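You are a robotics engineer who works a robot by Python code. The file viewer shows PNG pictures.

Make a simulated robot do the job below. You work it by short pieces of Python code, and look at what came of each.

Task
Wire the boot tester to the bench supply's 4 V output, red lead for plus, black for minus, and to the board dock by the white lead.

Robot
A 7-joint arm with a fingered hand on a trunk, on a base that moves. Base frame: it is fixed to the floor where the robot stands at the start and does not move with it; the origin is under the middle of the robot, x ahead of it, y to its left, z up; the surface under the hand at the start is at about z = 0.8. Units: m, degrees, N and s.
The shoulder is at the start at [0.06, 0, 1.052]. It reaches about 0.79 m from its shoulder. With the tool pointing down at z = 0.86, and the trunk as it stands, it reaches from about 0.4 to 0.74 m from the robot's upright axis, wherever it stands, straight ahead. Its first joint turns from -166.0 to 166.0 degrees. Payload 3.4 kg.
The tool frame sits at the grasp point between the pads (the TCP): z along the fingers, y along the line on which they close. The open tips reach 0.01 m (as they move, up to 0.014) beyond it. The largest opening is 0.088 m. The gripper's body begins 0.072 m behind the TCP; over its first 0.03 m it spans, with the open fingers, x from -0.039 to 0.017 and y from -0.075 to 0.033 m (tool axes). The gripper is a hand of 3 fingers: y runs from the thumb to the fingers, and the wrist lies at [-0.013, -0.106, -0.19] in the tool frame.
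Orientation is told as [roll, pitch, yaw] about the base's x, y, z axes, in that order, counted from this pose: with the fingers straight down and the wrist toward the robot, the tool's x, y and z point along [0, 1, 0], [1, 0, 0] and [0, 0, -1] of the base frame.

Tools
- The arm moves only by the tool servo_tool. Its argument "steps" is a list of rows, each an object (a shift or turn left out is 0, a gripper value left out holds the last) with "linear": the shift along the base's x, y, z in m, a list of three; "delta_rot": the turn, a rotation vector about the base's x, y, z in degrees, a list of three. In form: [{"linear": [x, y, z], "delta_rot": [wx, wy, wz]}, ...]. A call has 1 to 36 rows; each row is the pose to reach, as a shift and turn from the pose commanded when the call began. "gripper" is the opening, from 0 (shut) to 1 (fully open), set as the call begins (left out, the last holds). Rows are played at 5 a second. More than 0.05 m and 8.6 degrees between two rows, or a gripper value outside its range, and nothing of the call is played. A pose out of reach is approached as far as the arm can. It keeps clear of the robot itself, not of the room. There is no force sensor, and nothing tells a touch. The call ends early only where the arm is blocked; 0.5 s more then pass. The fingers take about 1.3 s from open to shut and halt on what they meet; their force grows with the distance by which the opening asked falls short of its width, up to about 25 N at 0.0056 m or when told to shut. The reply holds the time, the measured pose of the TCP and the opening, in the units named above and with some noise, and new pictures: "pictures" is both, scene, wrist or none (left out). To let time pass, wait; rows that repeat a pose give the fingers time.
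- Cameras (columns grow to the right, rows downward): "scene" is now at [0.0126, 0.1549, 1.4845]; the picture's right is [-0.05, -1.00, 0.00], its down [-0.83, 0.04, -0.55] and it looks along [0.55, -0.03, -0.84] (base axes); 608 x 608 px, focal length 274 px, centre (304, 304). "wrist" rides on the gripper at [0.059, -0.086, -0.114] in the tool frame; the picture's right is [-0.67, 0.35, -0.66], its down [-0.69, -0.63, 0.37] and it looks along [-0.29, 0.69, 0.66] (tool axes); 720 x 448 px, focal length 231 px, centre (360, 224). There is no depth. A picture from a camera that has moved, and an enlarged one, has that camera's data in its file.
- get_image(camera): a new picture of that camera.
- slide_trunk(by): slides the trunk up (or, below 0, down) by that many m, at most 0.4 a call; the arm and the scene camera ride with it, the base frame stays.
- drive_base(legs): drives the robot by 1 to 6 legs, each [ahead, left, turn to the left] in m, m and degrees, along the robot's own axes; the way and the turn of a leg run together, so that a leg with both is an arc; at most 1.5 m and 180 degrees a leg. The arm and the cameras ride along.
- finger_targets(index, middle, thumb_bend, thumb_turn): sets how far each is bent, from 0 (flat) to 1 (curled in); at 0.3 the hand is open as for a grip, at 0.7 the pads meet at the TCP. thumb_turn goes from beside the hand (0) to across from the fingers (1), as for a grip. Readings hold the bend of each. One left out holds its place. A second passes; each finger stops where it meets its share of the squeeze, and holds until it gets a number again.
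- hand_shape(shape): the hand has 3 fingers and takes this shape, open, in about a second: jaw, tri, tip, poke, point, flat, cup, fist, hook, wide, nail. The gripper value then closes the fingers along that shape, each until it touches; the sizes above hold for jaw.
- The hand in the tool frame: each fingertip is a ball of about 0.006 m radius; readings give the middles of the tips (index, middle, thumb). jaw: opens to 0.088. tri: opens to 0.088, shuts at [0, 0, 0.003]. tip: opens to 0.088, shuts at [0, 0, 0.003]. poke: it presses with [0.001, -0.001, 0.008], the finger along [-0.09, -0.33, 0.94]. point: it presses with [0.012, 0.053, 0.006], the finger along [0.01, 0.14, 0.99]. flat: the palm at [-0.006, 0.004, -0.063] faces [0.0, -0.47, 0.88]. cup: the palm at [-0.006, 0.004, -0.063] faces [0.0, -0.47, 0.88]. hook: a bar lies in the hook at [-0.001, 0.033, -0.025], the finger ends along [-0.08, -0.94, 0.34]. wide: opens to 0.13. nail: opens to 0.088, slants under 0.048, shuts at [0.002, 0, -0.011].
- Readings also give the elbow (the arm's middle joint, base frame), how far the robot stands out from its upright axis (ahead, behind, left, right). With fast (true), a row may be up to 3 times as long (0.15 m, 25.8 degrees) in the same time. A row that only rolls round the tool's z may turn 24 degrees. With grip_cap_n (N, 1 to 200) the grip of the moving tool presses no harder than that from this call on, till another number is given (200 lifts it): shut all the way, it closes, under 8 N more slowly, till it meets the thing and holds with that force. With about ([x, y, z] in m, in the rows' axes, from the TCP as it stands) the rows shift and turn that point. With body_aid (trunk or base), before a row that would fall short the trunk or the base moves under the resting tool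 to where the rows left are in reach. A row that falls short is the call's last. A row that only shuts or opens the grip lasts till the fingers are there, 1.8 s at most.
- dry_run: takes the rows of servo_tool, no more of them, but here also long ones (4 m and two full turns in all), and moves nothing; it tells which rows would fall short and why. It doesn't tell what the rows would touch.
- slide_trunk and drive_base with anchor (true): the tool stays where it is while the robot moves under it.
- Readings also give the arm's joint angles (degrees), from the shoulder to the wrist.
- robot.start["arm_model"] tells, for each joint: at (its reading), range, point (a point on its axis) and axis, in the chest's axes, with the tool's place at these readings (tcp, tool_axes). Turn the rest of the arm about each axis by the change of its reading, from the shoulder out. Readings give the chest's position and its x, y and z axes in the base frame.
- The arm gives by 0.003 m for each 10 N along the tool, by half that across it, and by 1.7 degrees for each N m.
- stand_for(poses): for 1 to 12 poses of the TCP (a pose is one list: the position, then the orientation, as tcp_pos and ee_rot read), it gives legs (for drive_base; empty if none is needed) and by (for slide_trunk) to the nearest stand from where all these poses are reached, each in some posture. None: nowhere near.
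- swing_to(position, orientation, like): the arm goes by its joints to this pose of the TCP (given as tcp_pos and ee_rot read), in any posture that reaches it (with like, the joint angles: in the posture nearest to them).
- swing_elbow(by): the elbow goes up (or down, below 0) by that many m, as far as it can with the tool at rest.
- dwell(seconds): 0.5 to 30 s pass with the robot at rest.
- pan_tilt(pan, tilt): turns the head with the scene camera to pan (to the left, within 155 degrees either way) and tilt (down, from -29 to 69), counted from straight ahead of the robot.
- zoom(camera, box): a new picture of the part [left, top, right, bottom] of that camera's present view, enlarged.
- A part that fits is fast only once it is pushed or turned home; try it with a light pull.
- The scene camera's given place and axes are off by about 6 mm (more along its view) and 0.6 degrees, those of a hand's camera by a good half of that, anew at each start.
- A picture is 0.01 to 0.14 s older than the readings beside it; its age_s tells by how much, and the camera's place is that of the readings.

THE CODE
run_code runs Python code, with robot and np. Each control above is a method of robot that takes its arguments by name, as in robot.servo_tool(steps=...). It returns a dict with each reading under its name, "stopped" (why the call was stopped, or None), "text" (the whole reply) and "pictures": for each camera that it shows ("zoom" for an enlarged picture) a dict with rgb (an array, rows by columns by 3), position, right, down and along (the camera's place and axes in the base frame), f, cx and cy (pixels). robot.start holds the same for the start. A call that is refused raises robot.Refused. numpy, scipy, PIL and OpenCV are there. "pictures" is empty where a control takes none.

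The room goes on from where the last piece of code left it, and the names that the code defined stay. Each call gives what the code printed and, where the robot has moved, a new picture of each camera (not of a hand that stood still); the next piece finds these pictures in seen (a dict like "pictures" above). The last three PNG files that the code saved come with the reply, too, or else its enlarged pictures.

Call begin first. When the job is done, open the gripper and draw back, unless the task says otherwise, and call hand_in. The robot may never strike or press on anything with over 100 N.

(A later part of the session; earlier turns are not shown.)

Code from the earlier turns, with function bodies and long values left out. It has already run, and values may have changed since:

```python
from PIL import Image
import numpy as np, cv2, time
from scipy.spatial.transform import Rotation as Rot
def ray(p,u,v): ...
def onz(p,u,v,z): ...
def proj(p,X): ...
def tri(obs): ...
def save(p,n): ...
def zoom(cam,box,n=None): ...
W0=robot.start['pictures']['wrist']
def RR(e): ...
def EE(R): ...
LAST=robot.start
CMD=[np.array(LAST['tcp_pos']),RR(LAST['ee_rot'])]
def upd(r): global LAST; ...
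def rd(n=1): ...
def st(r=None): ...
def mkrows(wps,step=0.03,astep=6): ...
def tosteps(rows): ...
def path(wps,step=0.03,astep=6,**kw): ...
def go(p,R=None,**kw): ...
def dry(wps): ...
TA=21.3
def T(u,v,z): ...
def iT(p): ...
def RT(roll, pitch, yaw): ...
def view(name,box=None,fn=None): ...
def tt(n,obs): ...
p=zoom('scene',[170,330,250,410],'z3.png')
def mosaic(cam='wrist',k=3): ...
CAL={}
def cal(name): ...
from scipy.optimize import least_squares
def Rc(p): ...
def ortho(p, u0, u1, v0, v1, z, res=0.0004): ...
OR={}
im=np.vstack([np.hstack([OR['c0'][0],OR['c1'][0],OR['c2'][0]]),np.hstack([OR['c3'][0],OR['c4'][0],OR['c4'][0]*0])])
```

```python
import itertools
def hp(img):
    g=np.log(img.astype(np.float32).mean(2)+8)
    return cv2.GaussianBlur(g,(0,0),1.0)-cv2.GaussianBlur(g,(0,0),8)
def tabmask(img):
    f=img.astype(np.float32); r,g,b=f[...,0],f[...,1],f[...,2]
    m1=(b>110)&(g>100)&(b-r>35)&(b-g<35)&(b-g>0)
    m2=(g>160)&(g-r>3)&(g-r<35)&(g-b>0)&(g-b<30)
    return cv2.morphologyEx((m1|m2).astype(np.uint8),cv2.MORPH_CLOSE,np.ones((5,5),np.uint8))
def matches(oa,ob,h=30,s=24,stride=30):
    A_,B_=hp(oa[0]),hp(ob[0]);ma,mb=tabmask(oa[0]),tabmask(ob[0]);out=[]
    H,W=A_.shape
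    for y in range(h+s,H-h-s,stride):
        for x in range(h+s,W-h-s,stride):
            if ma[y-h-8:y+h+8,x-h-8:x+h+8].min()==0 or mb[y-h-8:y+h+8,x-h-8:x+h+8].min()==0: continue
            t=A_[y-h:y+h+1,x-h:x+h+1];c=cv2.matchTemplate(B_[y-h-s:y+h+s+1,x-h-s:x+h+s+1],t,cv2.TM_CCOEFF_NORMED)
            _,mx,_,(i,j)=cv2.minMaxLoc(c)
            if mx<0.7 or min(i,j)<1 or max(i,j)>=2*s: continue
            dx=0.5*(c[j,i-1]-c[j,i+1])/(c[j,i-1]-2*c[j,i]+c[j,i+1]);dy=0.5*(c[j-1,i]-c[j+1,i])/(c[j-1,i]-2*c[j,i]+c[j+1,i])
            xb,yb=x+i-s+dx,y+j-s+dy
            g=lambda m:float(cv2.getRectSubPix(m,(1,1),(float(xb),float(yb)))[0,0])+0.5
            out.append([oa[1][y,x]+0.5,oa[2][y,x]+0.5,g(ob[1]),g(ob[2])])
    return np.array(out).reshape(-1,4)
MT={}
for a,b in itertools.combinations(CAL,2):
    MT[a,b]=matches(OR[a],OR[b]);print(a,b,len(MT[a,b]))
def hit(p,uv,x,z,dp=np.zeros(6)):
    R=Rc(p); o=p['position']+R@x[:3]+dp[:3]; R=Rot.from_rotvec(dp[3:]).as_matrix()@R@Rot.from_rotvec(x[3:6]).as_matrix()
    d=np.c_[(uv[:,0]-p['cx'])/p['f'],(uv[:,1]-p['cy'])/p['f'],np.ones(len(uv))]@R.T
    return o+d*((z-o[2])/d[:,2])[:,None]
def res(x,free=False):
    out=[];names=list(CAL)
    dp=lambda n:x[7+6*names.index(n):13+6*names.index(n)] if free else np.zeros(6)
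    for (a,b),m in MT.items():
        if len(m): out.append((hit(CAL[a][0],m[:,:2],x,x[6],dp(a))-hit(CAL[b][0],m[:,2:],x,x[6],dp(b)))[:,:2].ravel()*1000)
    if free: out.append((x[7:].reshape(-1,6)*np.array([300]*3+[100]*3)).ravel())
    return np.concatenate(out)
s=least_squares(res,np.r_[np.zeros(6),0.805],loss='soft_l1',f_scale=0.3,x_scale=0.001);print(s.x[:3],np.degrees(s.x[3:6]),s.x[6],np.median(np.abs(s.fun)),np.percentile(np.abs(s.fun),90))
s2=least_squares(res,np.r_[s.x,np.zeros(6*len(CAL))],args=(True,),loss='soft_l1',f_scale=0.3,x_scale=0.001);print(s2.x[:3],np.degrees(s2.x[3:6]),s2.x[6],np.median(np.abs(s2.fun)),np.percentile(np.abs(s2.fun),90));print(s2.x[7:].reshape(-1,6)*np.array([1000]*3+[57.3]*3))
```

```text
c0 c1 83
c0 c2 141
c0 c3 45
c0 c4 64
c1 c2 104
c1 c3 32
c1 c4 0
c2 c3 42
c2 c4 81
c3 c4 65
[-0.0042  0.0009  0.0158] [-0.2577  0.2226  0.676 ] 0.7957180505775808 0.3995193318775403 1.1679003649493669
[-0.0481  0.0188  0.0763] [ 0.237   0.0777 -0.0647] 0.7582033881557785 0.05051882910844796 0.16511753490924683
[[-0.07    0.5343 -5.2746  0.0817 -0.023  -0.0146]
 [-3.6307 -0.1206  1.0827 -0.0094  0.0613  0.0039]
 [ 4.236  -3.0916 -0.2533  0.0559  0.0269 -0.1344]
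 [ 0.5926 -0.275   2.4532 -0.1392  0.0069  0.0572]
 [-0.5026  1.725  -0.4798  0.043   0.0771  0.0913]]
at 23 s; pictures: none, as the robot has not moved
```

```python
go(T(0.45,-0.20,1.10),RT(0,25,-20)); cal('c5')
go(T(0.42,-0.17,0.87),RT(0,25,10)); cal('c6')
go(T(0.47,-0.14,0.87),RT(0,0,45)); cal('c7')
go(T(0.42,-0.12,1.0),RT(-20,20,60)); cal('c8')
for n in CAL:
    if n not in OR: OR[n]=ortho(CAL[n][0],0.27,0.77,-0.55,0.05,0.805,0.0005)
for a,b in itertools.combinations(CAL,2):
    if (a,b) not in MT: MT[a,b]=matches(OR[a],OR[b])
print({k:len(v) for k,v in MT.items()})
def res(x,free=False):
    out=[];names=list(CAL)
    dp=lambda n:x[7+6*names.index(n):13+6*names.index(n)] if free else np.zeros(6)
    for (a,b),m in MT.items():
        if len(m):
            Xa=hit(CAL[a][0],m[:,:2],x,x[6],dp(a));Xb=hit(CAL[b][0],m[:,2:],x,x[6],dp(b))
            oa=CAL[a][0]['position']+Rc(CAL[a][0])@x[:3]+dp(a)[:3];ob=CAL[b][0]['position']+Rc(CAL[b][0])@x[:3]+dp(b)[:3]
            sc=(np.linalg.norm(Xa-oa,axis=1)+np.linalg.norm(Xb-ob,axis=1))/2/0.3
            out.append(((Xa-Xb)[:,:2]/sc[:,None]).ravel()*1000)
    if free: out.append((x[7:].reshape(-1,6)*np.array([300]*3+[100]*3)).ravel())
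    return np.concatenate(out)
s=least_squares(res,np.r_[np.zeros(6),0.805],loss='soft_l1',f_scale=0.3,x_scale=0.001);print(s.x[:3],np.degrees(s.x[3:6]),s.x[6],np.median(np.abs(s.fun)),np.percentile(np.abs(s.fun),90))
s2=least_squares(res,np.r_[s.x,np.zeros(6*len(CAL))],args=(True,),loss='soft_l1',f_scale=0.3,x_scale=0.001);print(s2.x[:3],np.degrees(s2.x[3:6]),s2.x[6],np.median(np.abs(s2.fun)),np.percentile(np.abs(s2.fun),90));print(s2.x[7:].reshape(-1,6)*np.array([1000]*3+[57.3]*3))
```

```text
c5 4.8 cam in tool [ 0.0578 -0.0861 -0.1138] [-0.285   0.6942  0.661 ] err [ 0.0003  0.0002 -0.0017] [7.6, 16.5, 3.2, 75.6, 0.5, 76.1, -5.9]
c6 5.2 cam in tool [ 0.0588 -0.0873 -0.1151] [-0.2827  0.6963  0.6598] err [-0.0005 -0.0019 -0.0005] [11.7, 24.4, 9.0, 109.4, 5.0, 36.8, -38.8]
c7 4.9 cam in tool [ 0.0596 -0.0858 -0.1142] [-0.2849  0.6938  0.6614] err [ 0.0004 -0.0015 -0.0008] [39.0, 36.1, 35.9, 105.2, 25.8, 37.9, -96.1]
c8 5.0 cam in tool [ 0.0585 -0.0867 -0.1143] [-0.2846  0.692   0.6634] err [-0.     -0.0012  0.0005] [40.2, -3.0, 41.3, 118.1, 23.0, 47.0, -103.0]
{('c0', 'c1'): 83, ('c0', 'c2'): 141, ('c0', 'c3'): 45, ('c0', 'c4'): 64, ('c1', 'c2'): 104, ('c1', 'c3'): 32, ('c1', 'c4'): 0, ('c2', 'c3'): 42, ('c2', 'c4'): 81, ('c3', 'c4'): 65, ('c0', 'c5'): 136, ('c0', 'c6'): 69, ('c0', 'c7'): 64, ('c0', 'c8'): 134, ('c1', 'c5'): 35, ('c1', 'c6'): 41, ('c1', 'c7'): 42, ('c1', 'c8'): 120, ('c2', 'c5'): 179, ('c2', 'c6'): 87, ('c2', 'c7'): 63, ('c2', 'c8'): 189, ('c3', 'c5'): 75, ('c3', 'c6'): 34, ('c3', 'c7'): 21, ('c3', 'c8'): 62, ('c4', 'c5'): 119, ('c4', 'c6'): 26, ('c4', 'c7'): 8, ('c4', 'c8'): 51, ('c5', 'c6'): 105, ('c5', 'c7'): 63, ('c5', 'c8'): 225, ('c6', 'c7'): 37, ('c6', 'c8'): 111, ('c7', 'c8'): 57}
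[ 0.001  -0.0002  0.0095] [-0.0131  0.0857  0.413 ] 0.801558530260729 0.49060167372661717 1.293404228780688
[ 0.0002 -0.0012  0.0091] [-0.0545  0.1793  0.3306] 0.8007034635407551 0.05514112088306036 0.18196851564241284
[[ 0.6108 -0.8884  0.4359  0.0897  0.0384 -0.0213]
 [ 0.1627  0.7772 -0.1664  0.025  -0.0339 -0.0114]
 [-0.7205 -0.3535  0.2254  0.0331  0.0054 -0.1375]
 [ 0.893   0.2391  0.4843 -0.1345 -0.0119  0.0598]
 [ 0.4111 -0.1848  0.5794  0.0166  0.0544  0.0846]
 [-0.6915  0.1488 -0.3768  0.0149  0.0352  0.0278]
 [-0.4456  0.3104 -1.4476 -0.0449  0.0325 -0.0594]
 [-0.5019 -1.1394  0.4315  0.0574  0.0203  0.0254]
 [ 0.2925  0.8351 -0.7766  0.0205  0.0396  0.0102]]
at 34 s; pictures: scene, wrist, 132_zoom.png, 133_zoom.png, 134_zoom.png
```

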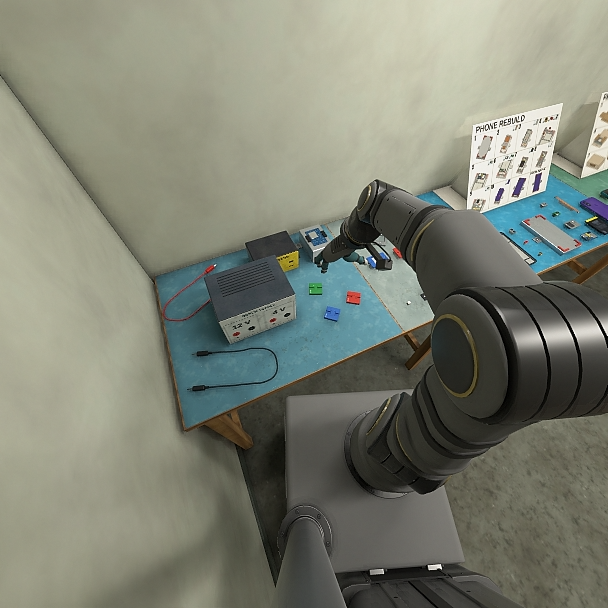

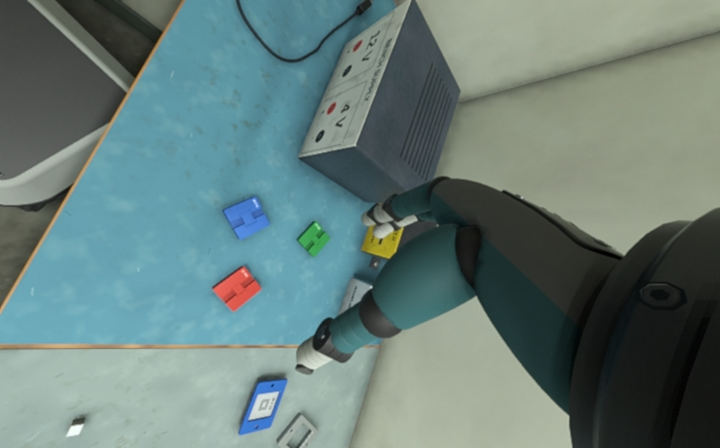

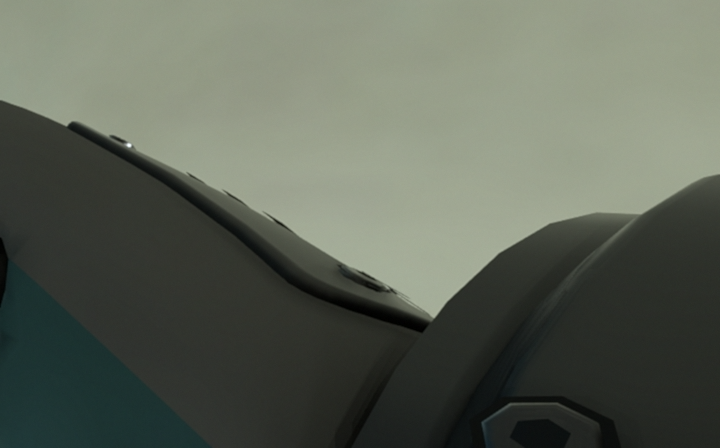

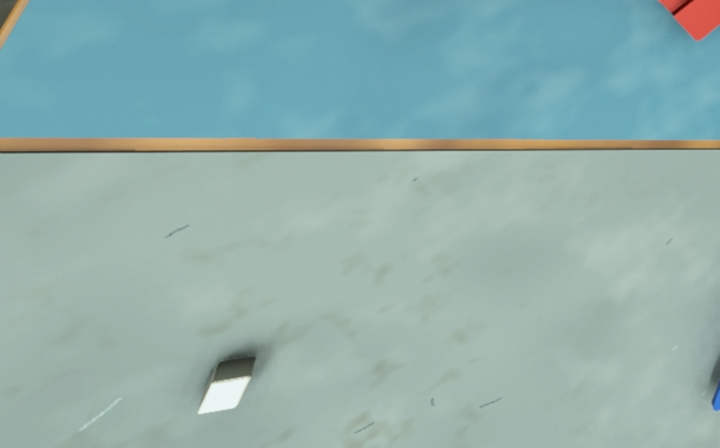

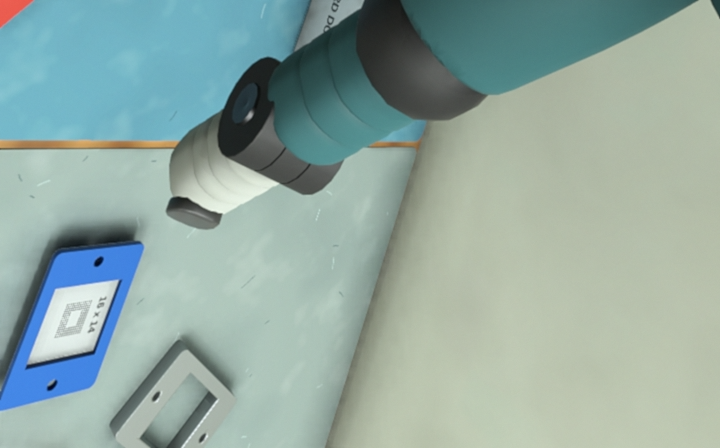

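```python
cmds={'c0':(T(0.55,-0.12,0.98),RT(0,20,50)),'c1':(T(0.52,-0.20,0.95),RT(0,0,90)),'c2':(T(0.48,-0.15,0.96),RT(0,10,45)),'c3':(T(0.52,-0.22,0.94),RT(0,15,0)),'c4':(T(0.45,-0.28,0.96),RT(0,15,-50)),
'c5':(T(0.45,-0.20,1.10),RT(0,25,-20)),'c6':(T(0.42,-0.17,0.87),RT(0,25,10)),'c7':(T(0.47,-0.14,0.87),RT(0,0,45)),'c8':(T(0.42,-0.12,1.0),RT(-20,20,60))}
XM=s2.x[:6].copy();ZT=0.8007
# nominal mount from readings
mp=[];mR=[]
for n,(p,r) in CAL.items():
    R=RR(r['ee_rot']);mp.append(R.T@(p['position']-np.array(r['tcp_pos'])));mR.append(R.T@Rc(p))
MP0=np.mean(mp,0);MR0=Rot.from_matrix(np.array(mR)).mean().as_matrix();print(MP0)
MP=MP0+MR0@XM[:3];MR=MR0@Rot.from_rotvec(XM[3:]).as_matrix();print(MP)
for i,(n,(p,r)) in enumerate(CAL.items()):
    dp=s2.x[7+6*i:13+6*i]
    o=p['position']+Rc(p)@XM[:3]+dp[:3];Rk=Rot.from_rotvec(dp[3:]).as_matrix()@Rc(p)@Rot.from_rotvec(XM[3:]).as_matrix()
    Rt=Rk@MR.T;pt=o-Rt@MP
    Rt2=Rc(p)@MR0.T;pt2=p['position']-Rt2@MP0
    print(n,'true-cmd',np.round((pt-cmds[n][0])*1000,1),np.round(np.degrees(Rot.from_matrix(Rt@cmds[n][1].T).as_rotvec()),2),'true-read',np.round((pt-np.array(r['tcp_pos']))*1000,1),np.round(np.degrees(Rot.from_matrix(Rt@RR(r['ee_rot']).T).as_rotvec()),2),'true-cam',np.round((pt-pt2)*1000,1))
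def fix(p):
    q=dict(p);R=Rc(p);q['position']=p['position']+R@XM[:3];R=R@Rot.from_rotvec(XM[3:]).as_matrix()
    q['right'],q['down'],q['along']=R.T;return q
def toolcam(p,MP_=None,MR_=None):
    q=dict(p);q['position']=MP if MP_ is None else MP_;q['right'],q['down'],q['along']=(MR if MR_ is None else MR_).T;return q
p=zoom('wrist',[250,180,500,400]);im=p['rgb'].copy()
for tip in LAST['fingertips']:
    for q,col in ((toolcam(p),(255,0,0)),(toolcam(p,MP0,MR0),(255,255,0))):
        c=proj(q,tip);rr=0.006*p['f']/((np.array(tip)-q['position'])@q['along'])
        cv2.circle(im,(int(c[0]),int(c[1])),int(rr),col,1)
Image.fromarray(im).save('z1.png')
```

```text
[ 0.059  -0.0867 -0.1137]
[ 0.0572 -0.0795 -0.1082]
c0 true-cmd [ 1.  -1.9 -0.8] [-0.05  0.07  0.09] true-read [ 0.4 -0.5 -0.2] [ 0.02 -0.05  0.02] true-cam [ 0.5 -0.7  0.4]
c1 true-cmd [ 0.6 -4.1 -0.8] [-0.04 -0.1   0.13] true-read [-0.7 -0.4  0.6] [ 0.06 -0.06  0.03] true-cam [ 0.2  0.8 -0.1]
c2 true-cmd [ 0.8 -2.5 -0.7] [0.09 0.1  0.03] true-read [-0.6 -0.2 -0.6] [-0.08 -0.04 -0.04] true-cam [-0.7 -0.5  0.2]
c3 true-cmd [ 0.6 -3.  -1.8] [0.08 0.13 0.19] true-read [-0.2 -0.9 -0.7] [-0.06 -0.03  0.05] true-cam [1.  0.  0.6]
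c4 true-cmd [ 0.5 -2.4 -2.4] [0.12 0.33 0.15] true-read [ 0.4 -0.3  0.2] [-0.02  0.07 -0.05] true-cam [ 0.4 -0.1  0.5]
c5 true-cmd [ 0.2 -0.9 -2.2] [ 0.17  0.03 -0.02] true-read [-0.1 -1.1 -0.5] [-0.01  0.02  0.07] true-cam [-0.7  0.2 -0.4]
c6 true-cmd [-0.7 -1.3 -0.4] [-0.22  0.07 -0.02] true-read [-0.2  0.6  0.1] [ 0.17 -0.05 -0.05] true-cam [-0.6  0.2 -1.4]
c7 true-cmd [-0.3 -1.5  0.1] [-0.04  0.06 -0.08] true-read [-0.8 -0.   0.9] [0.05 0.02 0.02] true-cam [-0.6 -1.   0.5]
c8 true-cmd [ 0.4 -0.6  0.2] [-0.27  0.05  0.09] true-read [ 0.4  0.6 -0.3] [-0.05  0.12 -0.14] true-cam [ 0.2  0.9 -0.8]
at 34 s; pictures: z1.png
```

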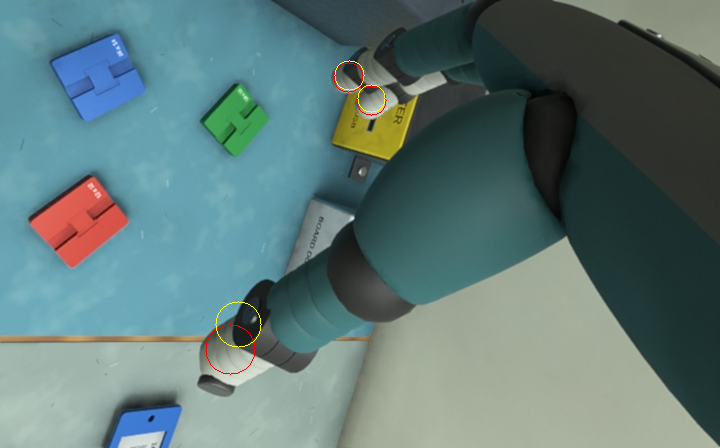

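```python
go(T(0.40,-0.02,1.10),RT(0,0,30),gripper=0.2)
r=go(T(0.36,0.0,1.12),RT(0,-30,60),pictures='scene');st();print(r['fingertips'])
def zat(cam,X,half,n=None,base=None):
    base=base or robot.get_image(camera=cam)['pictures'][cam]
    q=fix(base) if cam=='wrist' else (fixs(base) if 'fixs' in globals() else base)
    c=proj(q,X);H,W=base['rgb'].shape[:2];hx,hy=half*W/H,half
    c[0]=np.clip(c[0],hx,W-hx);c[1]=np.clip(c[1],hy,H-hy)
    return zoom(cam,[round(c[0]-hx),round(c[1]-hy),round(c[0]+hx),round(c[1]+hy)],n)
HV=[]
def hv(n):
    X=CMD[0]+CMD[1]@np.array([0,-0.04,-0.09]);p=zat('scene',X,110,n);HV.append((p,CMD[0].copy(),CMD[1].copy()))
hv('z1.png')
r=go(T(0.40,0.0,1.12),RT(0,0,90));st();hv('z2.png')
r=go(T(0.40,0.0,1.15),RT(0,30,0));st();hv('z3.png')
```

```text
t 37.9 tcp [0.3361, 0.1314, 1.1177] rot [-0.2, -29.8, 81.2] w 0.0171 q [32.1, -15.9, 17.2, 126.7, 70.5, 89.0, -113.0] elb [0.0304, 0.0319, 1.3122]
[[0.0044, 0.015, 0.003], [-0.0087, 0.0157, 0.0023], [0.0004, -0.016, 0.0026]]
t 39.9 tcp [0.3743, 0.143, 1.1182] rot [-0.1, 0.1, 111.2] w 0.0171 q [21.4, 5.3, 31.0, 91.8, 33.4, 91.7, -103.1] elb [0.1148, -0.0024, 1.3088]
t 43.7 tcp [0.3746, 0.1442, 1.1487] rot [0.1, 30.1, 21.1] w 0.0171 q [14.1, 1.8, 37.3, 84.6, -1.2, 87.1, 2.0] elb [0.0986, 0.0121, 1.3108]
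at 44 s; pictures: scene, wrist, z1.png, z2.png, z3.png
```

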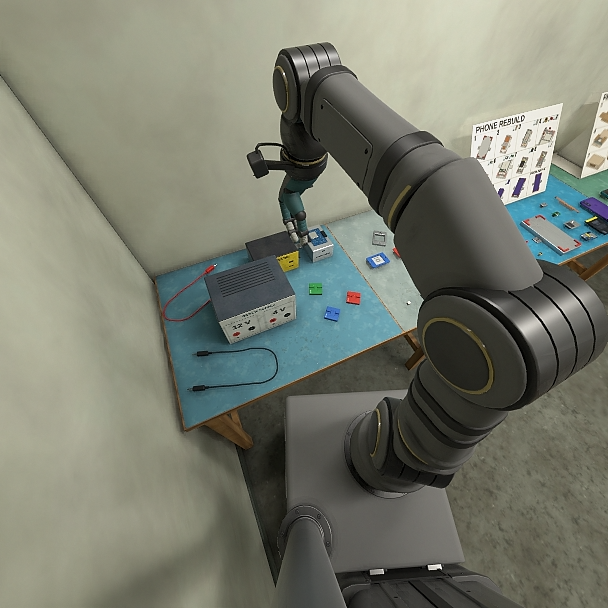

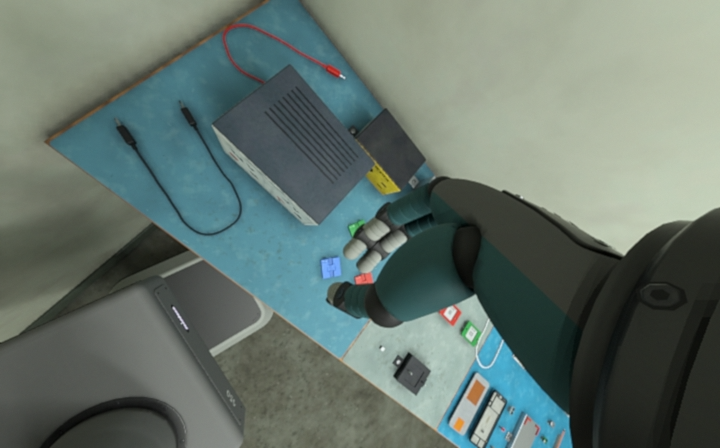

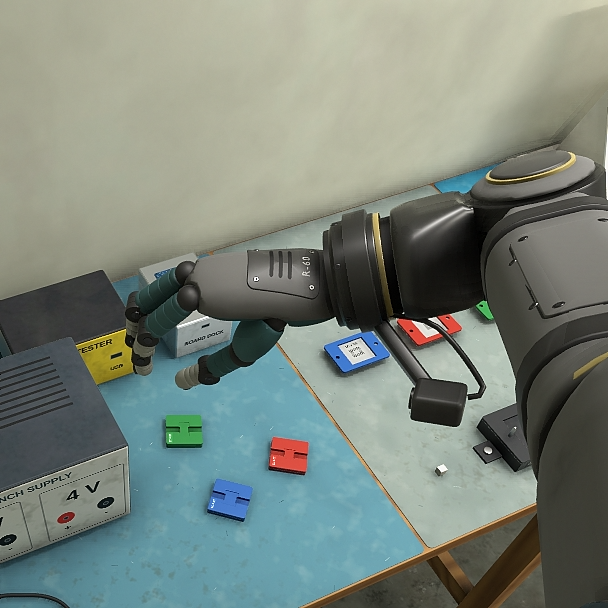

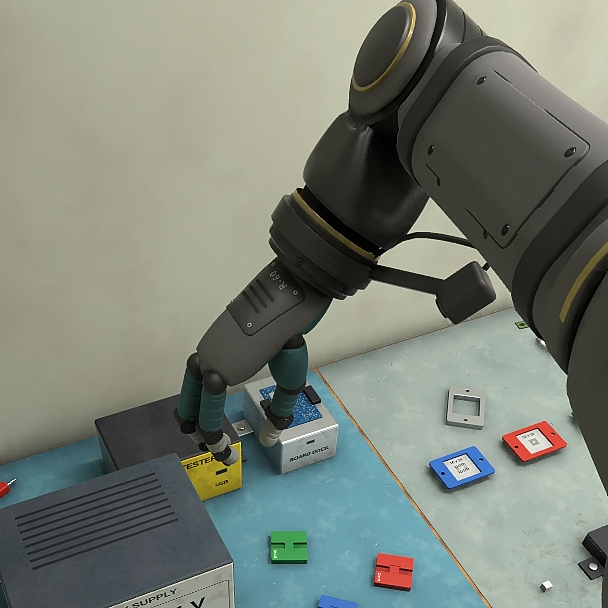

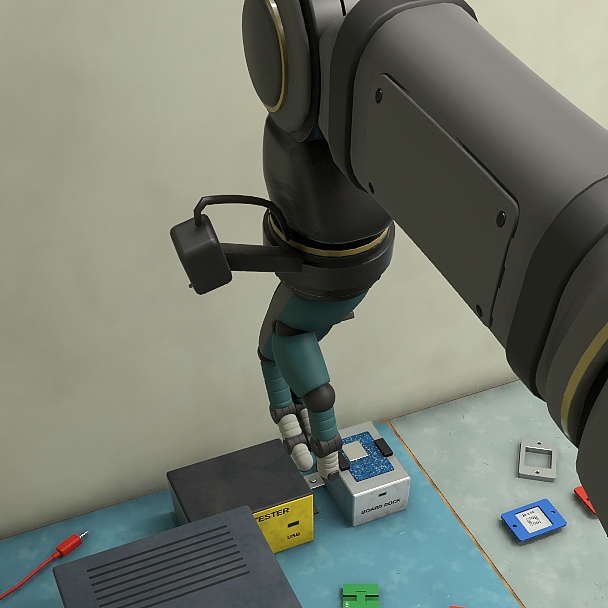

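```python
p=zoom('wrist',[60,200,400,448],'z1.png')
def blank(): Image.fromarray(np.zeros((8,8,3),np.uint8)).save('blank.png')
pz=zoom('scene',[140,210,400,470]); 
o=ortho(pz,0.24,0.80,-0.3,0.38,ZT+0.004,0.0008)[0]
pw=fix(zoom('wrist',[40,0,440,250])); o2=ortho(pw,0.24,0.80,-0.3,0.38,ZT+0.004,0.0008)[0]
def grid(o,u1,v1,res,step=0.05):
    o=o.copy()
    for u in np.arange(np.floor(u1/step)*step,u1-o.shape[0]*res,-step):
        y=int(round((u1-u)/res));cv2.line(o,(0,y),(o.shape[1],y),(255,255,255),1);cv2.putText(o,'%.2f'%u,(2,y-2),0,0.4,(255,255,0),1)
    for v in np.arange(np.floor(v1/step)*step,v1-o.shape[1]*res,-step):
        x=int(round((v1-v)/res));cv2.line(o,(x,0),(x,o.shape[0]),(255,255,255),1);cv2.putText(o,'%.2f'%v,(x+2,12),0,0.4,(255,255,0),1)
    return o
Image.fromarray(cv2.addWeighted(o2,0.6,grid(o2,0.80,0.38,0.0008),0.4,0)).save('z2.png')
```

```text
at 44 s; pictures: z1.png, z2.png
```

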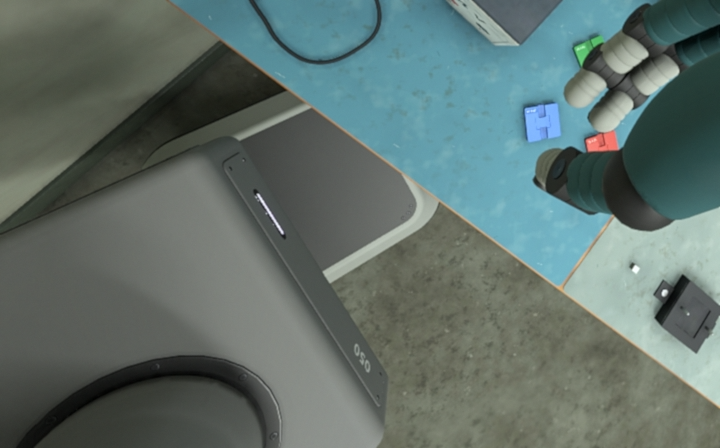

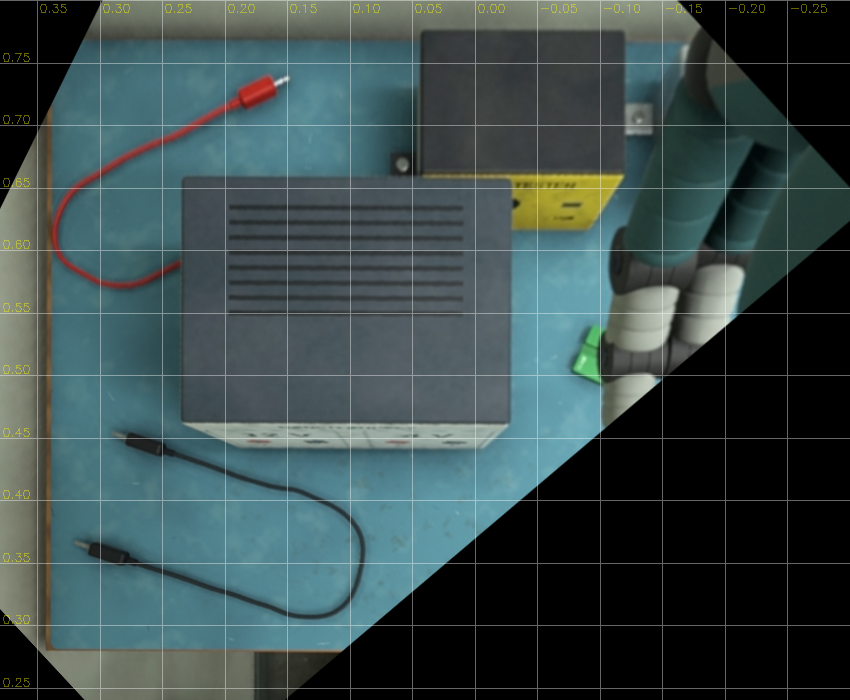

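```python
SM=mosaic('scene',3)
osc=ortho(SM,0.27,0.77,-0.55,0.05,0.805,0.0005)
def toolortho(p,pos,R,plane,a0,a1,b0,b1,off=0,res=0.0004):
    # plane 'yz': cols=y, rows=z (down) at x=off ; 'xz': cols=x
    a=np.arange(a0,a1,res);b=np.arange(b0,b1,res);Bm,Am=np.meshgrid(b,a,indexing='ij')
    O=np.full_like(Am,off)
    L={'yz':(O,Am,Bm),'xz':(Am,O,Bm),'xy':(Am,Bm,O)}[plane]
    Y=(np.stack(L,-1)@R.T+pos-p['position'])@Rc(p)
    im=cv2.remap(p['rgb'],(p['cx']+p['f']*Y[...,0]/Y[...,2]-0.5).astype(np.float32),(p['cy']+p['f']*Y[...,1]/Y[...,2]-0.5).astype(np.float32),cv2.INTER_LINEAR)
    g=im.copy();stp=0.02 if res>0.0002 else 0.005
    for v in np.arange(np.ceil(a0/stp)*stp,a1,stp):
        x=int(round((v-a0)/res));cv2.line(g,(x,0),(x,g.shape[0]),(255,255,255),1);cv2.putText(g,'%d'%round(v*1000),(x+2,12),0,0.4,(255,0,0),1)
    for v in np.arange(np.ceil(b0/stp)*stp,b1,stp):
        y=int(round((v-b0)/res));cv2.line(g,(0,y),(g.shape[1],y),(255,255,255),1);cv2.putText(g,'%d'%round(v*1000),(2,y-2),0,0.4,(255,0,0),1)
    return cv2.addWeighted(im,0.5,g,0.5,0)
r=go(T(0.36,0.02,1.17),RT(0,0,90)); 
# lean the hand so that its side faces the head camera
Rside=Rot.from_rotvec(T(0,1,0)*np.radians(40)).as_matrix()@RT(0,0,90)
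print(dry([(T(0.30,0.08,1.2),Rside)]))
X=CMD[0]+CMD[1]@np.array([0,-0.04,-0.09]);p=zat('scene',X,110)
a=toolortho(p,np.array(r['tcp_pos']),RR(r['ee_rot']),'yz',-0.18,0.08,-0.24,0.03)
b=toolortho(HV[2][0],HV[2][1],HV[2][2],'xz',-0.1,0.12,-0.24,0.03,off=-0.02)
Image.fromarray(np.hstack([a,b])).save('z1.png')
```

```text
every row is in reach
fingertips at the last pose, as now bent (base frame): [[0.241, 0.194, 1.2], [0.251, 0.198, 1.191], [0.255, 0.166, 1.197]]
at 47 s; pictures: scene, wrist, z1.png
```

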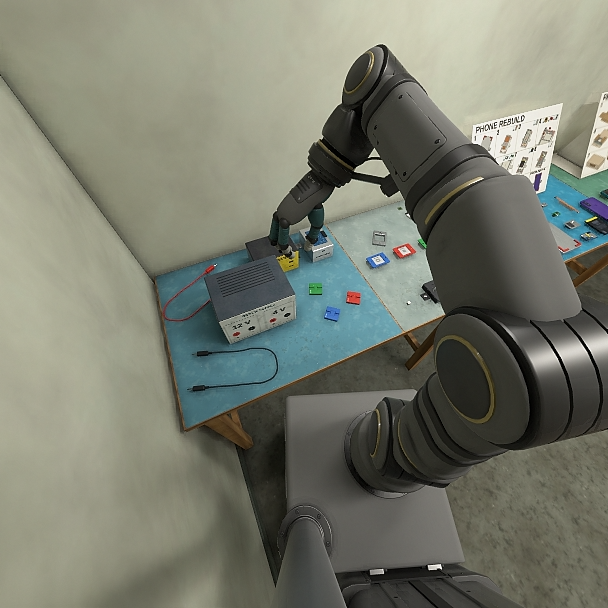

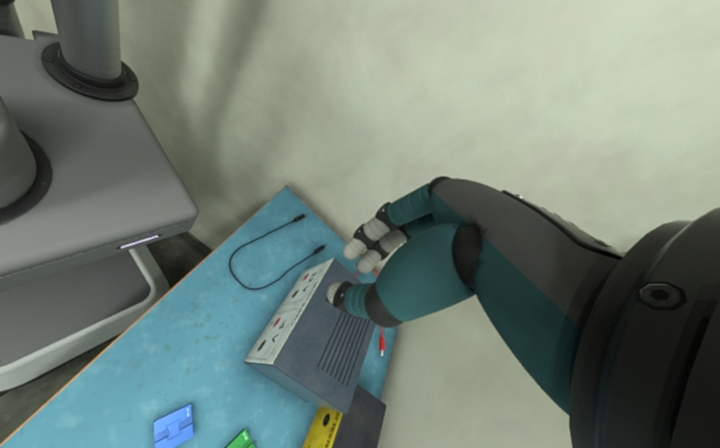

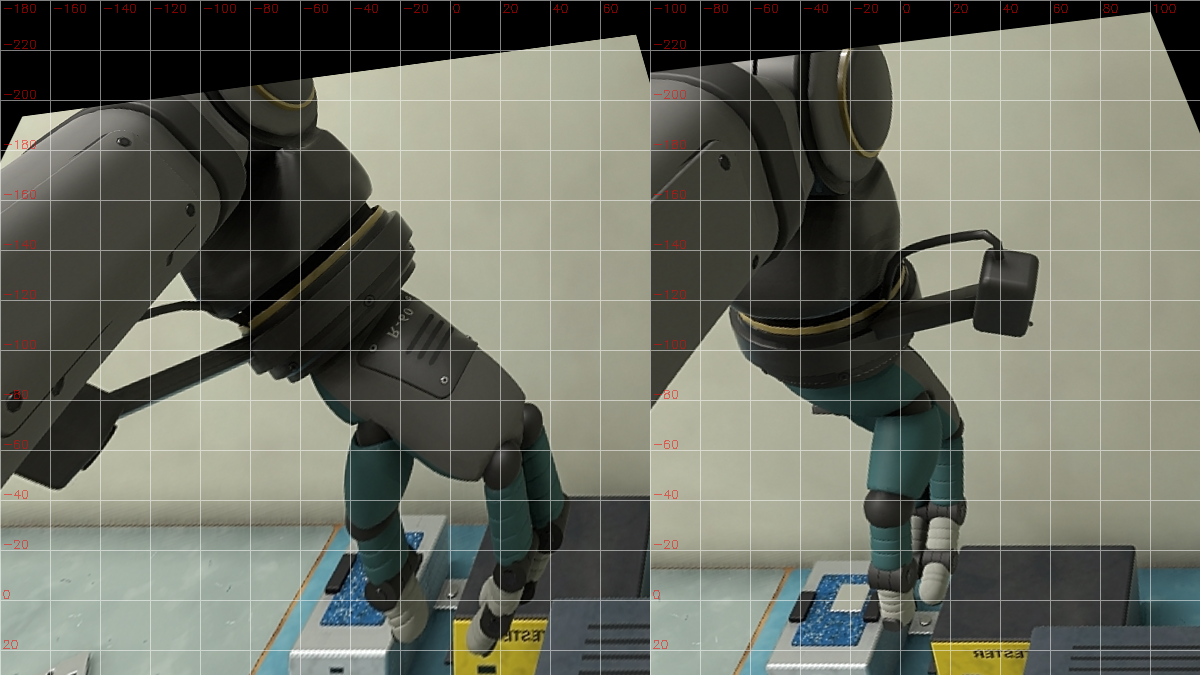

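```python
# refined camera poses of the calibration views
CF={}
for i,(n,(p,r)) in enumerate(CAL.items()):
    dp=s2.x[7+6*i:13+6*i];q=dict(p)
    q['position']=p['position']+Rc(p)@XM[:3]+dp[:3];q['right'],q['down'],q['along']=(Rot.from_rotvec(dp[3:]).as_matrix()@Rc(p)@Rot.from_rotvec(XM[3:]).as_matrix()).T
    CF[n]=q
def show(p,pts,half=40,sc=3,n='z1.png',cols=4):
    pass
def faceortho(p,u,v0,v1,z0,z1,res=0.0002,gr=True):
    # view of the vertical plane u=const, left=+v
    vs=np.arange(v1,v0,-res);zs=np.arange(z1,z0,-res);Z,V=np.meshgrid(zs,vs,indexing='ij')
    c,s=np.cos(np.radians(TA)),np.sin(np.radians(TA))
    Y=(np.stack([c*u-s*V,s*u+c*V,Z],-1)-p['position'])@Rc(p)
    im=cv2.remap(p['rgb'],(p['cx']+p['f']*Y[...,0]/Y[...,2]-0.5).astype(np.float32),(p['cy']+p['f']*Y[...,1]/Y[...,2]-0.5).astype(np.float32),cv2.INTER_LINEAR)
    if not gr: return im
    g=im.copy();stp=0.01
    for v in np.arange(np.ceil(v0/stp)*stp,v1,stp):
        x=int(round((v1-v)/res));cv2.line(g,(x,0),(x,g.shape[0]),(255,255,255),1);cv2.putText(g,'%d'%round(v*1000),(x+2,12),0,0.4,(255,0,255),1)
    for z in np.arange(np.ceil(z0/stp)*stp,z1,stp):
        y=int(round((z1-z)/res));cv2.line(g,(0,y),(g.shape[1],y),(255,255,255),1);cv2.putText(g,'%d'%round(z*1000),(2,y-2),0,0.4,(255,0,255),1)
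    return cv2.addWeighted(im,0.6,g,0.4,0)
ims=[faceortho(CF[n],0.616,-0.235,0.05,0.795,0.89,0.00025) for n in ['c7','c6','c3']]
Image.fromarray(np.vstack(ims)).save('z1.png')
def smatch(SM):
    osc=ortho(SM,0.27,0.77,-0.55,0.05,ZT,0.0005); obs=[]
    for n in ['c0','c1','c2','c5','c8']:
        m=matches(ortho(CF[n],0.27,0.77,-0.55,0.05,ZT,0.0005),osc,h=40,s=36,stride=25)
        if len(m): obs.append(np.c_[hit(CF[n],m[:,:2],np.zeros(6),ZT),m[:,2:]])
    return np.vstack(obs)
SMz=zoom('scene',[250,220,420,390]);ob=smatch(SMz);print(len(ob))
```

```text
882
at 47 s; pictures: z1.png
```

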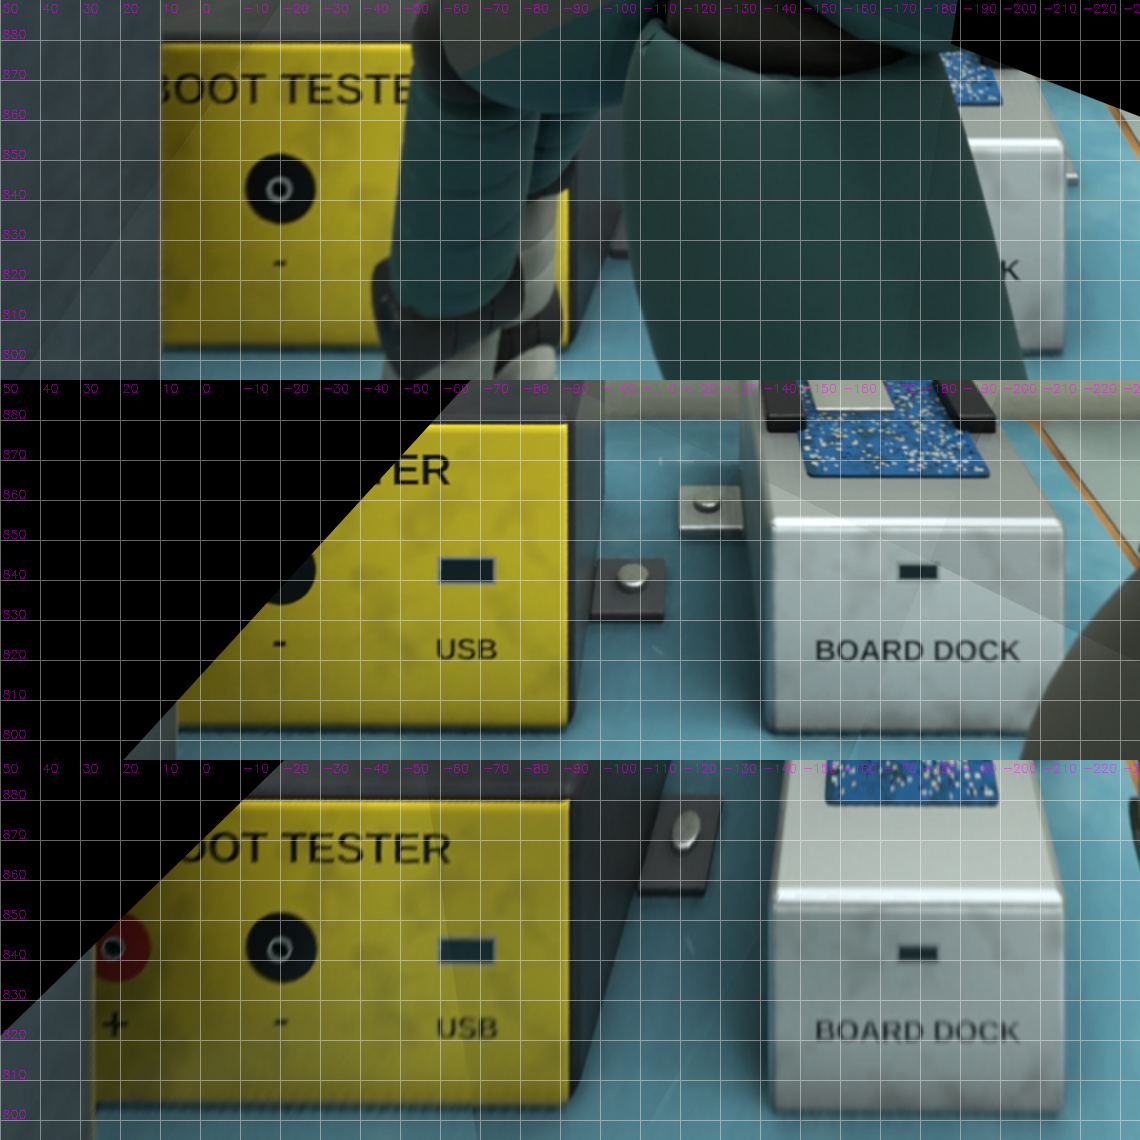

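```python
def applyx(p,x):
    q=dict(p);R=Rc(p);q['position']=p['position']+R@x[:3];q['right'],q['down'],q['along']=(R@Rot.from_rotvec(x[3:]).as_matrix()).T;return q
def projN(p,X):
    Y=(np.atleast_2d(X)-p['position'])@Rc(p);return np.c_[p['cx']+p['f']*Y[:,0]/Y[:,2],p['cy']+p['f']*Y[:,1]/Y[:,2]]
# add the start view (other side of the bench visible) and wider matches
def smatch2(SM,u0,u1,v0,v1,names):
    osc=ortho(SM,u0,u1,v0,v1,ZT,0.0005); obs=[]
    for n in names:
        m=matches(ortho(CF[n],u0,u1,v0,v1,ZT,0.0005),osc,h=40,s=36,stride=25)
        if len(m): obs.append(np.c_[hit(CF[n],m[:,:2],np.zeros(6),ZT),m[:,2:]])
    return np.vstack(obs) if obs else np.zeros((0,5))
ob2=smatch2(SM,0.24,0.8,-0.6,0.38,['c1','c2','c4','c5','c8']);print(len(ob2))
def rs(x): return np.r_[((projN(applyx(SMz,x),ob[:,:3])-ob[:,3:])/SMz['f']*800).ravel(),((projN(applyx(SM,x),ob2[:,:3])-ob2[:,3:])/SM['f']*800).ravel(),x[:3]*100,x[3:]*50]
s=least_squares(rs,np.zeros(6),loss='soft_l1',f_scale=0.3,x_scale=0.001);XS=s.x;print(XS[:3],np.degrees(XS[3:]),np.median(np.abs(s.fun)),np.percentile(np.abs(s.fun),90))
def fixs(p): return applyx(p,XS)
ps=fixs(zoom('scene',[205,280,305,350]))
ims=[faceortho(ps,0.441,-0.02,0.21,0.795,0.94,0.0003),faceortho(CF['c8'],0.441,-0.02,0.21,0.795,0.94,0.0003)]
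Image.fromarray(np.hstack(ims)).save('z1.png')
ps=fixs(zoom('scene',[240,220,340,280]))
Image.fromarray(faceortho(ps,0.616,-0.235,0.05,0.795,0.89,0.00025)).save('z2.png')
```

```text
1100
[-0.0036 -0.0027 -0.    ] [-0.0225  0.3856  0.1352] 0.05262949646106974 0.13418752669258213
at 47 s; pictures: z1.png, z2.png
```

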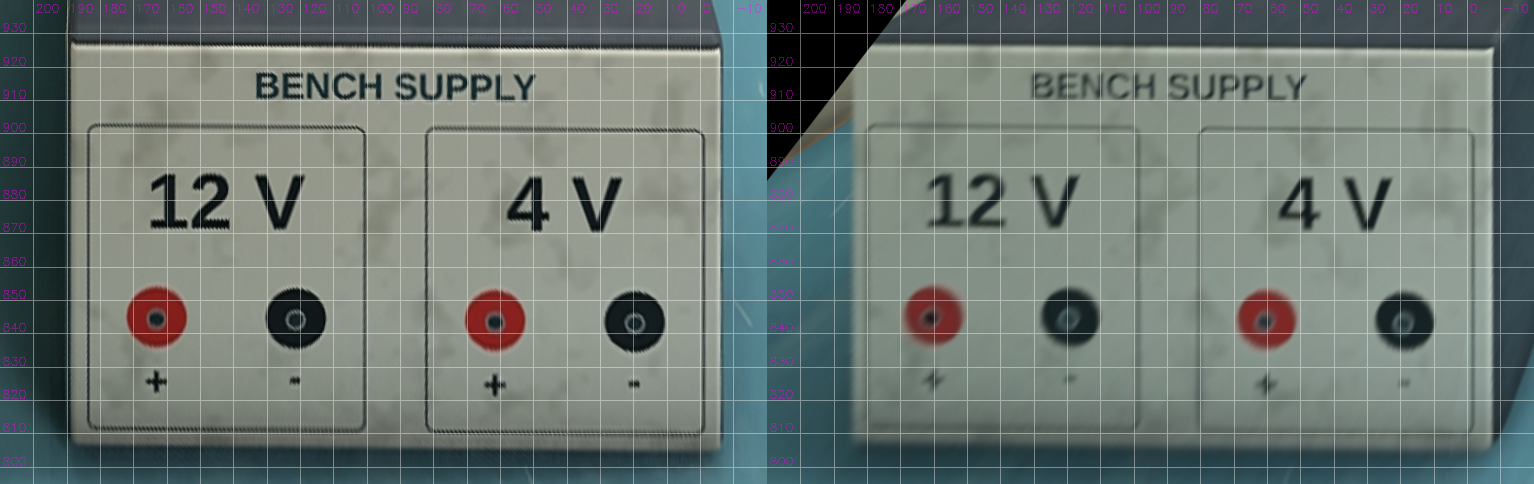

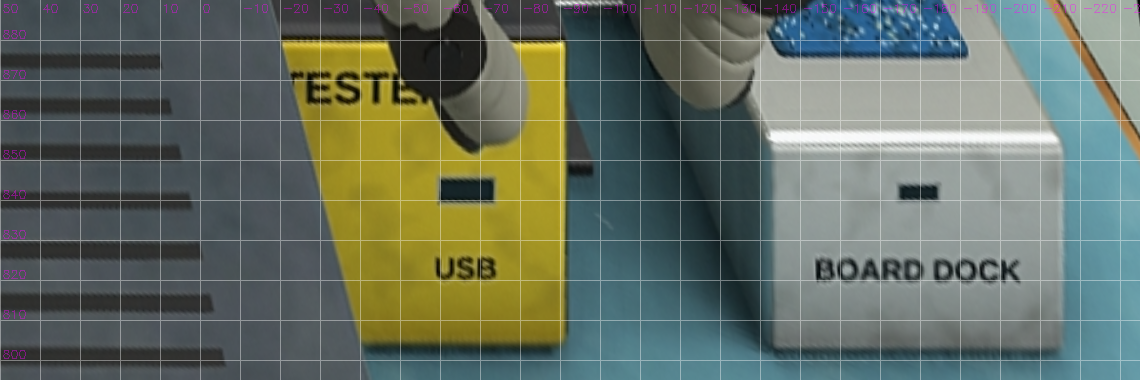

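```python
OFF=np.array([0.0004,-0.0017,-0.0009])
# re-base my command frame onto the true frame
CMD[0]=CMD[0]+OFF
SUP0=np.array([0.5145,0.0915])
def pose():
    """mean of the two independent readings (tcp and hand camera)"""
    r=upd(robot.dwell(seconds=0.5));p=robot.get_image(camera='wrist')['pictures']['wrist']
    R2=Rc(p)@MR0.T;p2=p['position']-R2@MP0
    R=Rot.from_matrix(np.array([R2,RR(r['ee_rot'])])).mean().as_matrix()
    return (p2+np.array(r['tcp_pos']))/2,R
def wcam(p,P):
    q=dict(p);q['position']=P[0]+P[1]@MP;q['right'],q['down'],q['along']=(P[1]@MR).T;return q
def wz(X,half,n=None,tool=False):
    """zoom of the hand camera round a point (base frame, or tool frame)"""
    c=proj(toolcam(W0),X if tool else CMD[1].T@(np.array(X)-CMD[0]));hx,hy=half*720/448,half
    c[0]=np.clip(c[0],hx,720-hx);c[1]=np.clip(c[1],hy,448-hy)
    return zoom('wrist',[round(c[0]-hx),round(c[1]-hy),round(c[0]+hx),round(c[1]+hy)],n)
def sz(X,half,n=None): return fixs(zat('scene',X,half,n))
print(dry([(T(0.36,0.09,0.92),RT(0,0,90)),(T(0.36,0.09,0.81),RT(0,0,90))]))
r=go(T(0.36,0.09,0.90),RT(0,0,90),step=0.03);st()
P=pose();print(iT(P[0]),EE(P[1]))
p=wz([0,0,0.003],50,tool=True);im=p['rgb'].copy()
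for tip in LAST['fingertips']:
    q=toolcam(p);c=proj(q,tip);rr=0.006*p['f']/((np.array(tip)-q['position'])@q['along']);cv2.circle(im,(int(c[0]),int(c[1])),int(rr),(255,0,0),1)
Image.fromarray(im).save('z1.png')
p=sz(P[0],30);im=p['rgb'].copy()
for tip in LAST['fingertips']:
    X=P[0]+P[1]@np.array(tip);c=proj(p,X);rr=0.006*p['f']/((X-p['position'])@p['along']);cv2.circle(im,(int(c[0]),int(c[1])),int(rr),(255,0,0),1)
Image.fromarray(im).save('z2.png')
```

```text
every row is in reach
fingertips at the last pose, as now bent (base frame): [[0.293, 0.227, 0.807], [0.306, 0.232, 0.807], [0.309, 0.2, 0.807]]
t 50.0 tcp [0.3029, 0.2146, 0.9011] rot [0.0, 0.4, 111.1] w 0.0171 q [11.2, 13.7, 35.4, 126.9, 40.3, 48.1, -117.0] elb [0.1508, 0.0018, 1.3006]
[0.3604 0.0905 0.9015] [ -0.0182   0.3719 111.1058]
at 51 s; pictures: scene, wrist, z1.png, z2.png
```

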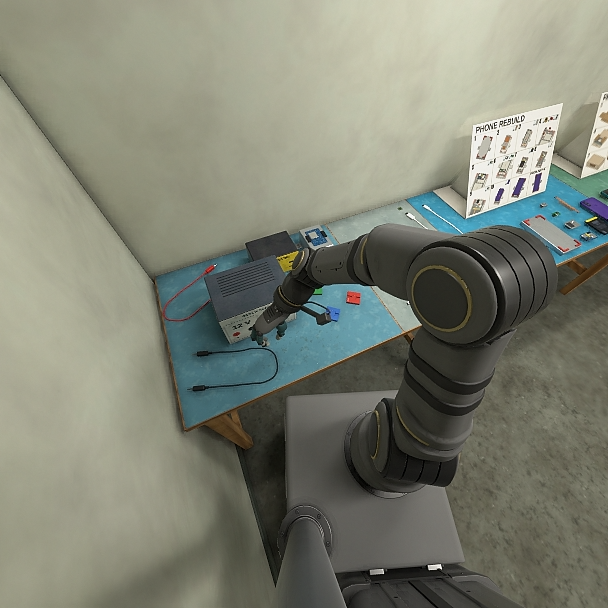

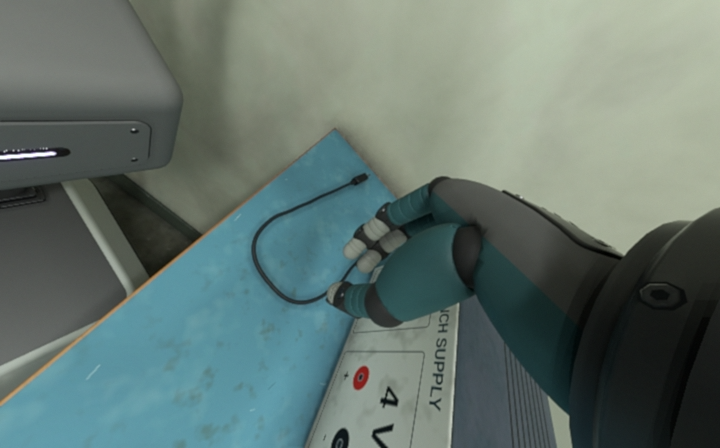

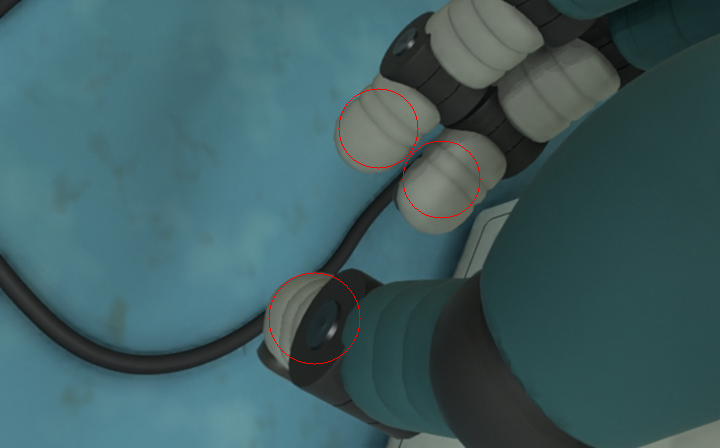

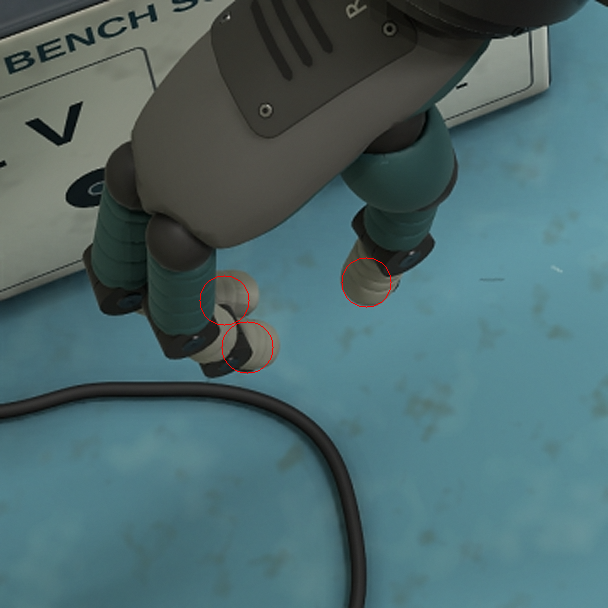

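```python
def topv(p,cu,cv_,h,z,res=0.0002,step=0.01):
    o=ortho(p,cu-h,cu+h,cv_-h,cv_+h,z,res)[0]
    g=o.copy();u1,v1=cu+h,cv_+h
    for u in np.arange(np.floor(u1/step)*step,cu-h,-step):
        y=int(round((u1-u)/res));cv2.line(g,(0,y),(o.shape[1],y),(255,255,255),1);cv2.putText(g,'%d'%round(u*1000),(2,y-2),0,0.4,(255,0,255),1)
    for v in np.arange(np.floor(v1/step)*step,cv_-h,-step):
        x=int(round((v1-v)/res));cv2.line(g,(x,0),(x,o.shape[0]),(255,255,255),1);cv2.putText(g,'%d'%round(v*1000),(x+2,12),0,0.4,(255,0,255),1)
    return cv2.addWeighted(o,0.6,g,0.4,0)
def out(ims,n='z1.png',vert=False):
    if vert:
        w=max(i.shape[1] for i in ims);im=np.vstack([np.pad(i,((0,4),(0,w-i.shape[1]),(0,0))) for i in ims])
    else:
        h=max(i.shape[0] for i in ims);im=np.hstack([np.pad(i,((0,h-i.shape[0]),(0,4),(0,0))) for i in ims])
    Image.fromarray(im).save(n)
X=T(0.36,0.09,ZT+0.002)
out([topv(sz(X,30),0.36,0.10,0.05,ZT+0.002),topv(wcam(wz(X,60),P),0.36,0.10,0.05,ZT+0.002)])
```

```text
at 51 s; pictures: z1.png
```

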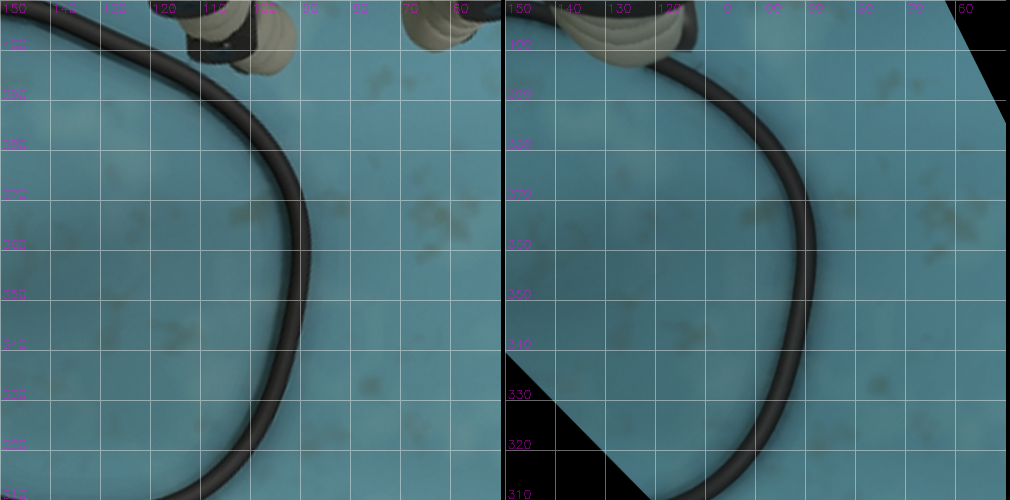

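```python
go(T(0.352,0.0905,0.83),RT(0,0,88),step=0.015,gripper=0.17)
for z in [0.816,0.813,0.812,0.811,0.810]:
    go(T(0.352,0.0905,z),step=0.004);P=pose()
    print(z,iT(P[0]),EE(P[1]),LAST['gripper_width'],LAST['bend'],LAST['fingertips'])
p=wz([0,0,0.003],45,'z1.png',tool=True);p=sz(P[0],25,'z2.png')
```

```text
0.816 [0.3524 0.0903 0.8163] [ -0.1002   0.0919 109.2575] 0.0143 [0.63, 0.63, 0.64, 1.0] [[0.0048, 0.014, 0.0048], [-0.0086, 0.0132, 0.0028], [0.0002, -0.0136, 0.0034]]
0.813 [0.3521 0.0904 0.8139] [ -0.0881   0.0258 109.2727] 0.0143 [0.63, 0.63, 0.64, 1.0] [[0.0048, 0.014, 0.0048], [-0.0086, 0.0132, 0.0028], [0.0002, -0.0136, 0.0034]]
0.812 [0.3517 0.0909 0.8135] [ -0.1272   0.0776 109.2566] 0.0143 [0.63, 0.63, 0.64, 1.0] [[0.0048, 0.014, 0.0048], [-0.0086, 0.0132, 0.0028], [0.0002, -0.0136, 0.0034]]
0.811 [0.3523 0.0904 0.8115] [ -0.1359   0.1017 109.2484] 0.0143 [0.63, 0.63, 0.64, 1.0] [[0.0048, 0.014, 0.0048], [-0.0086, 0.0132, 0.0028], [0.0002, -0.0136, 0.0034]]
0.81 [0.3526 0.0902 0.8111] [ -0.1348   0.1064 109.246 ] 0.0143 [0.63, 0.63, 0.64, 1.0] [[0.0048, 0.0128, 0.0028], [-0.0086, 0.0132, 0.0028], [0.0002, -0.0136, 0.0034]]
at 58 s; pictures: scene, wrist, z1.png, z2.png
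```

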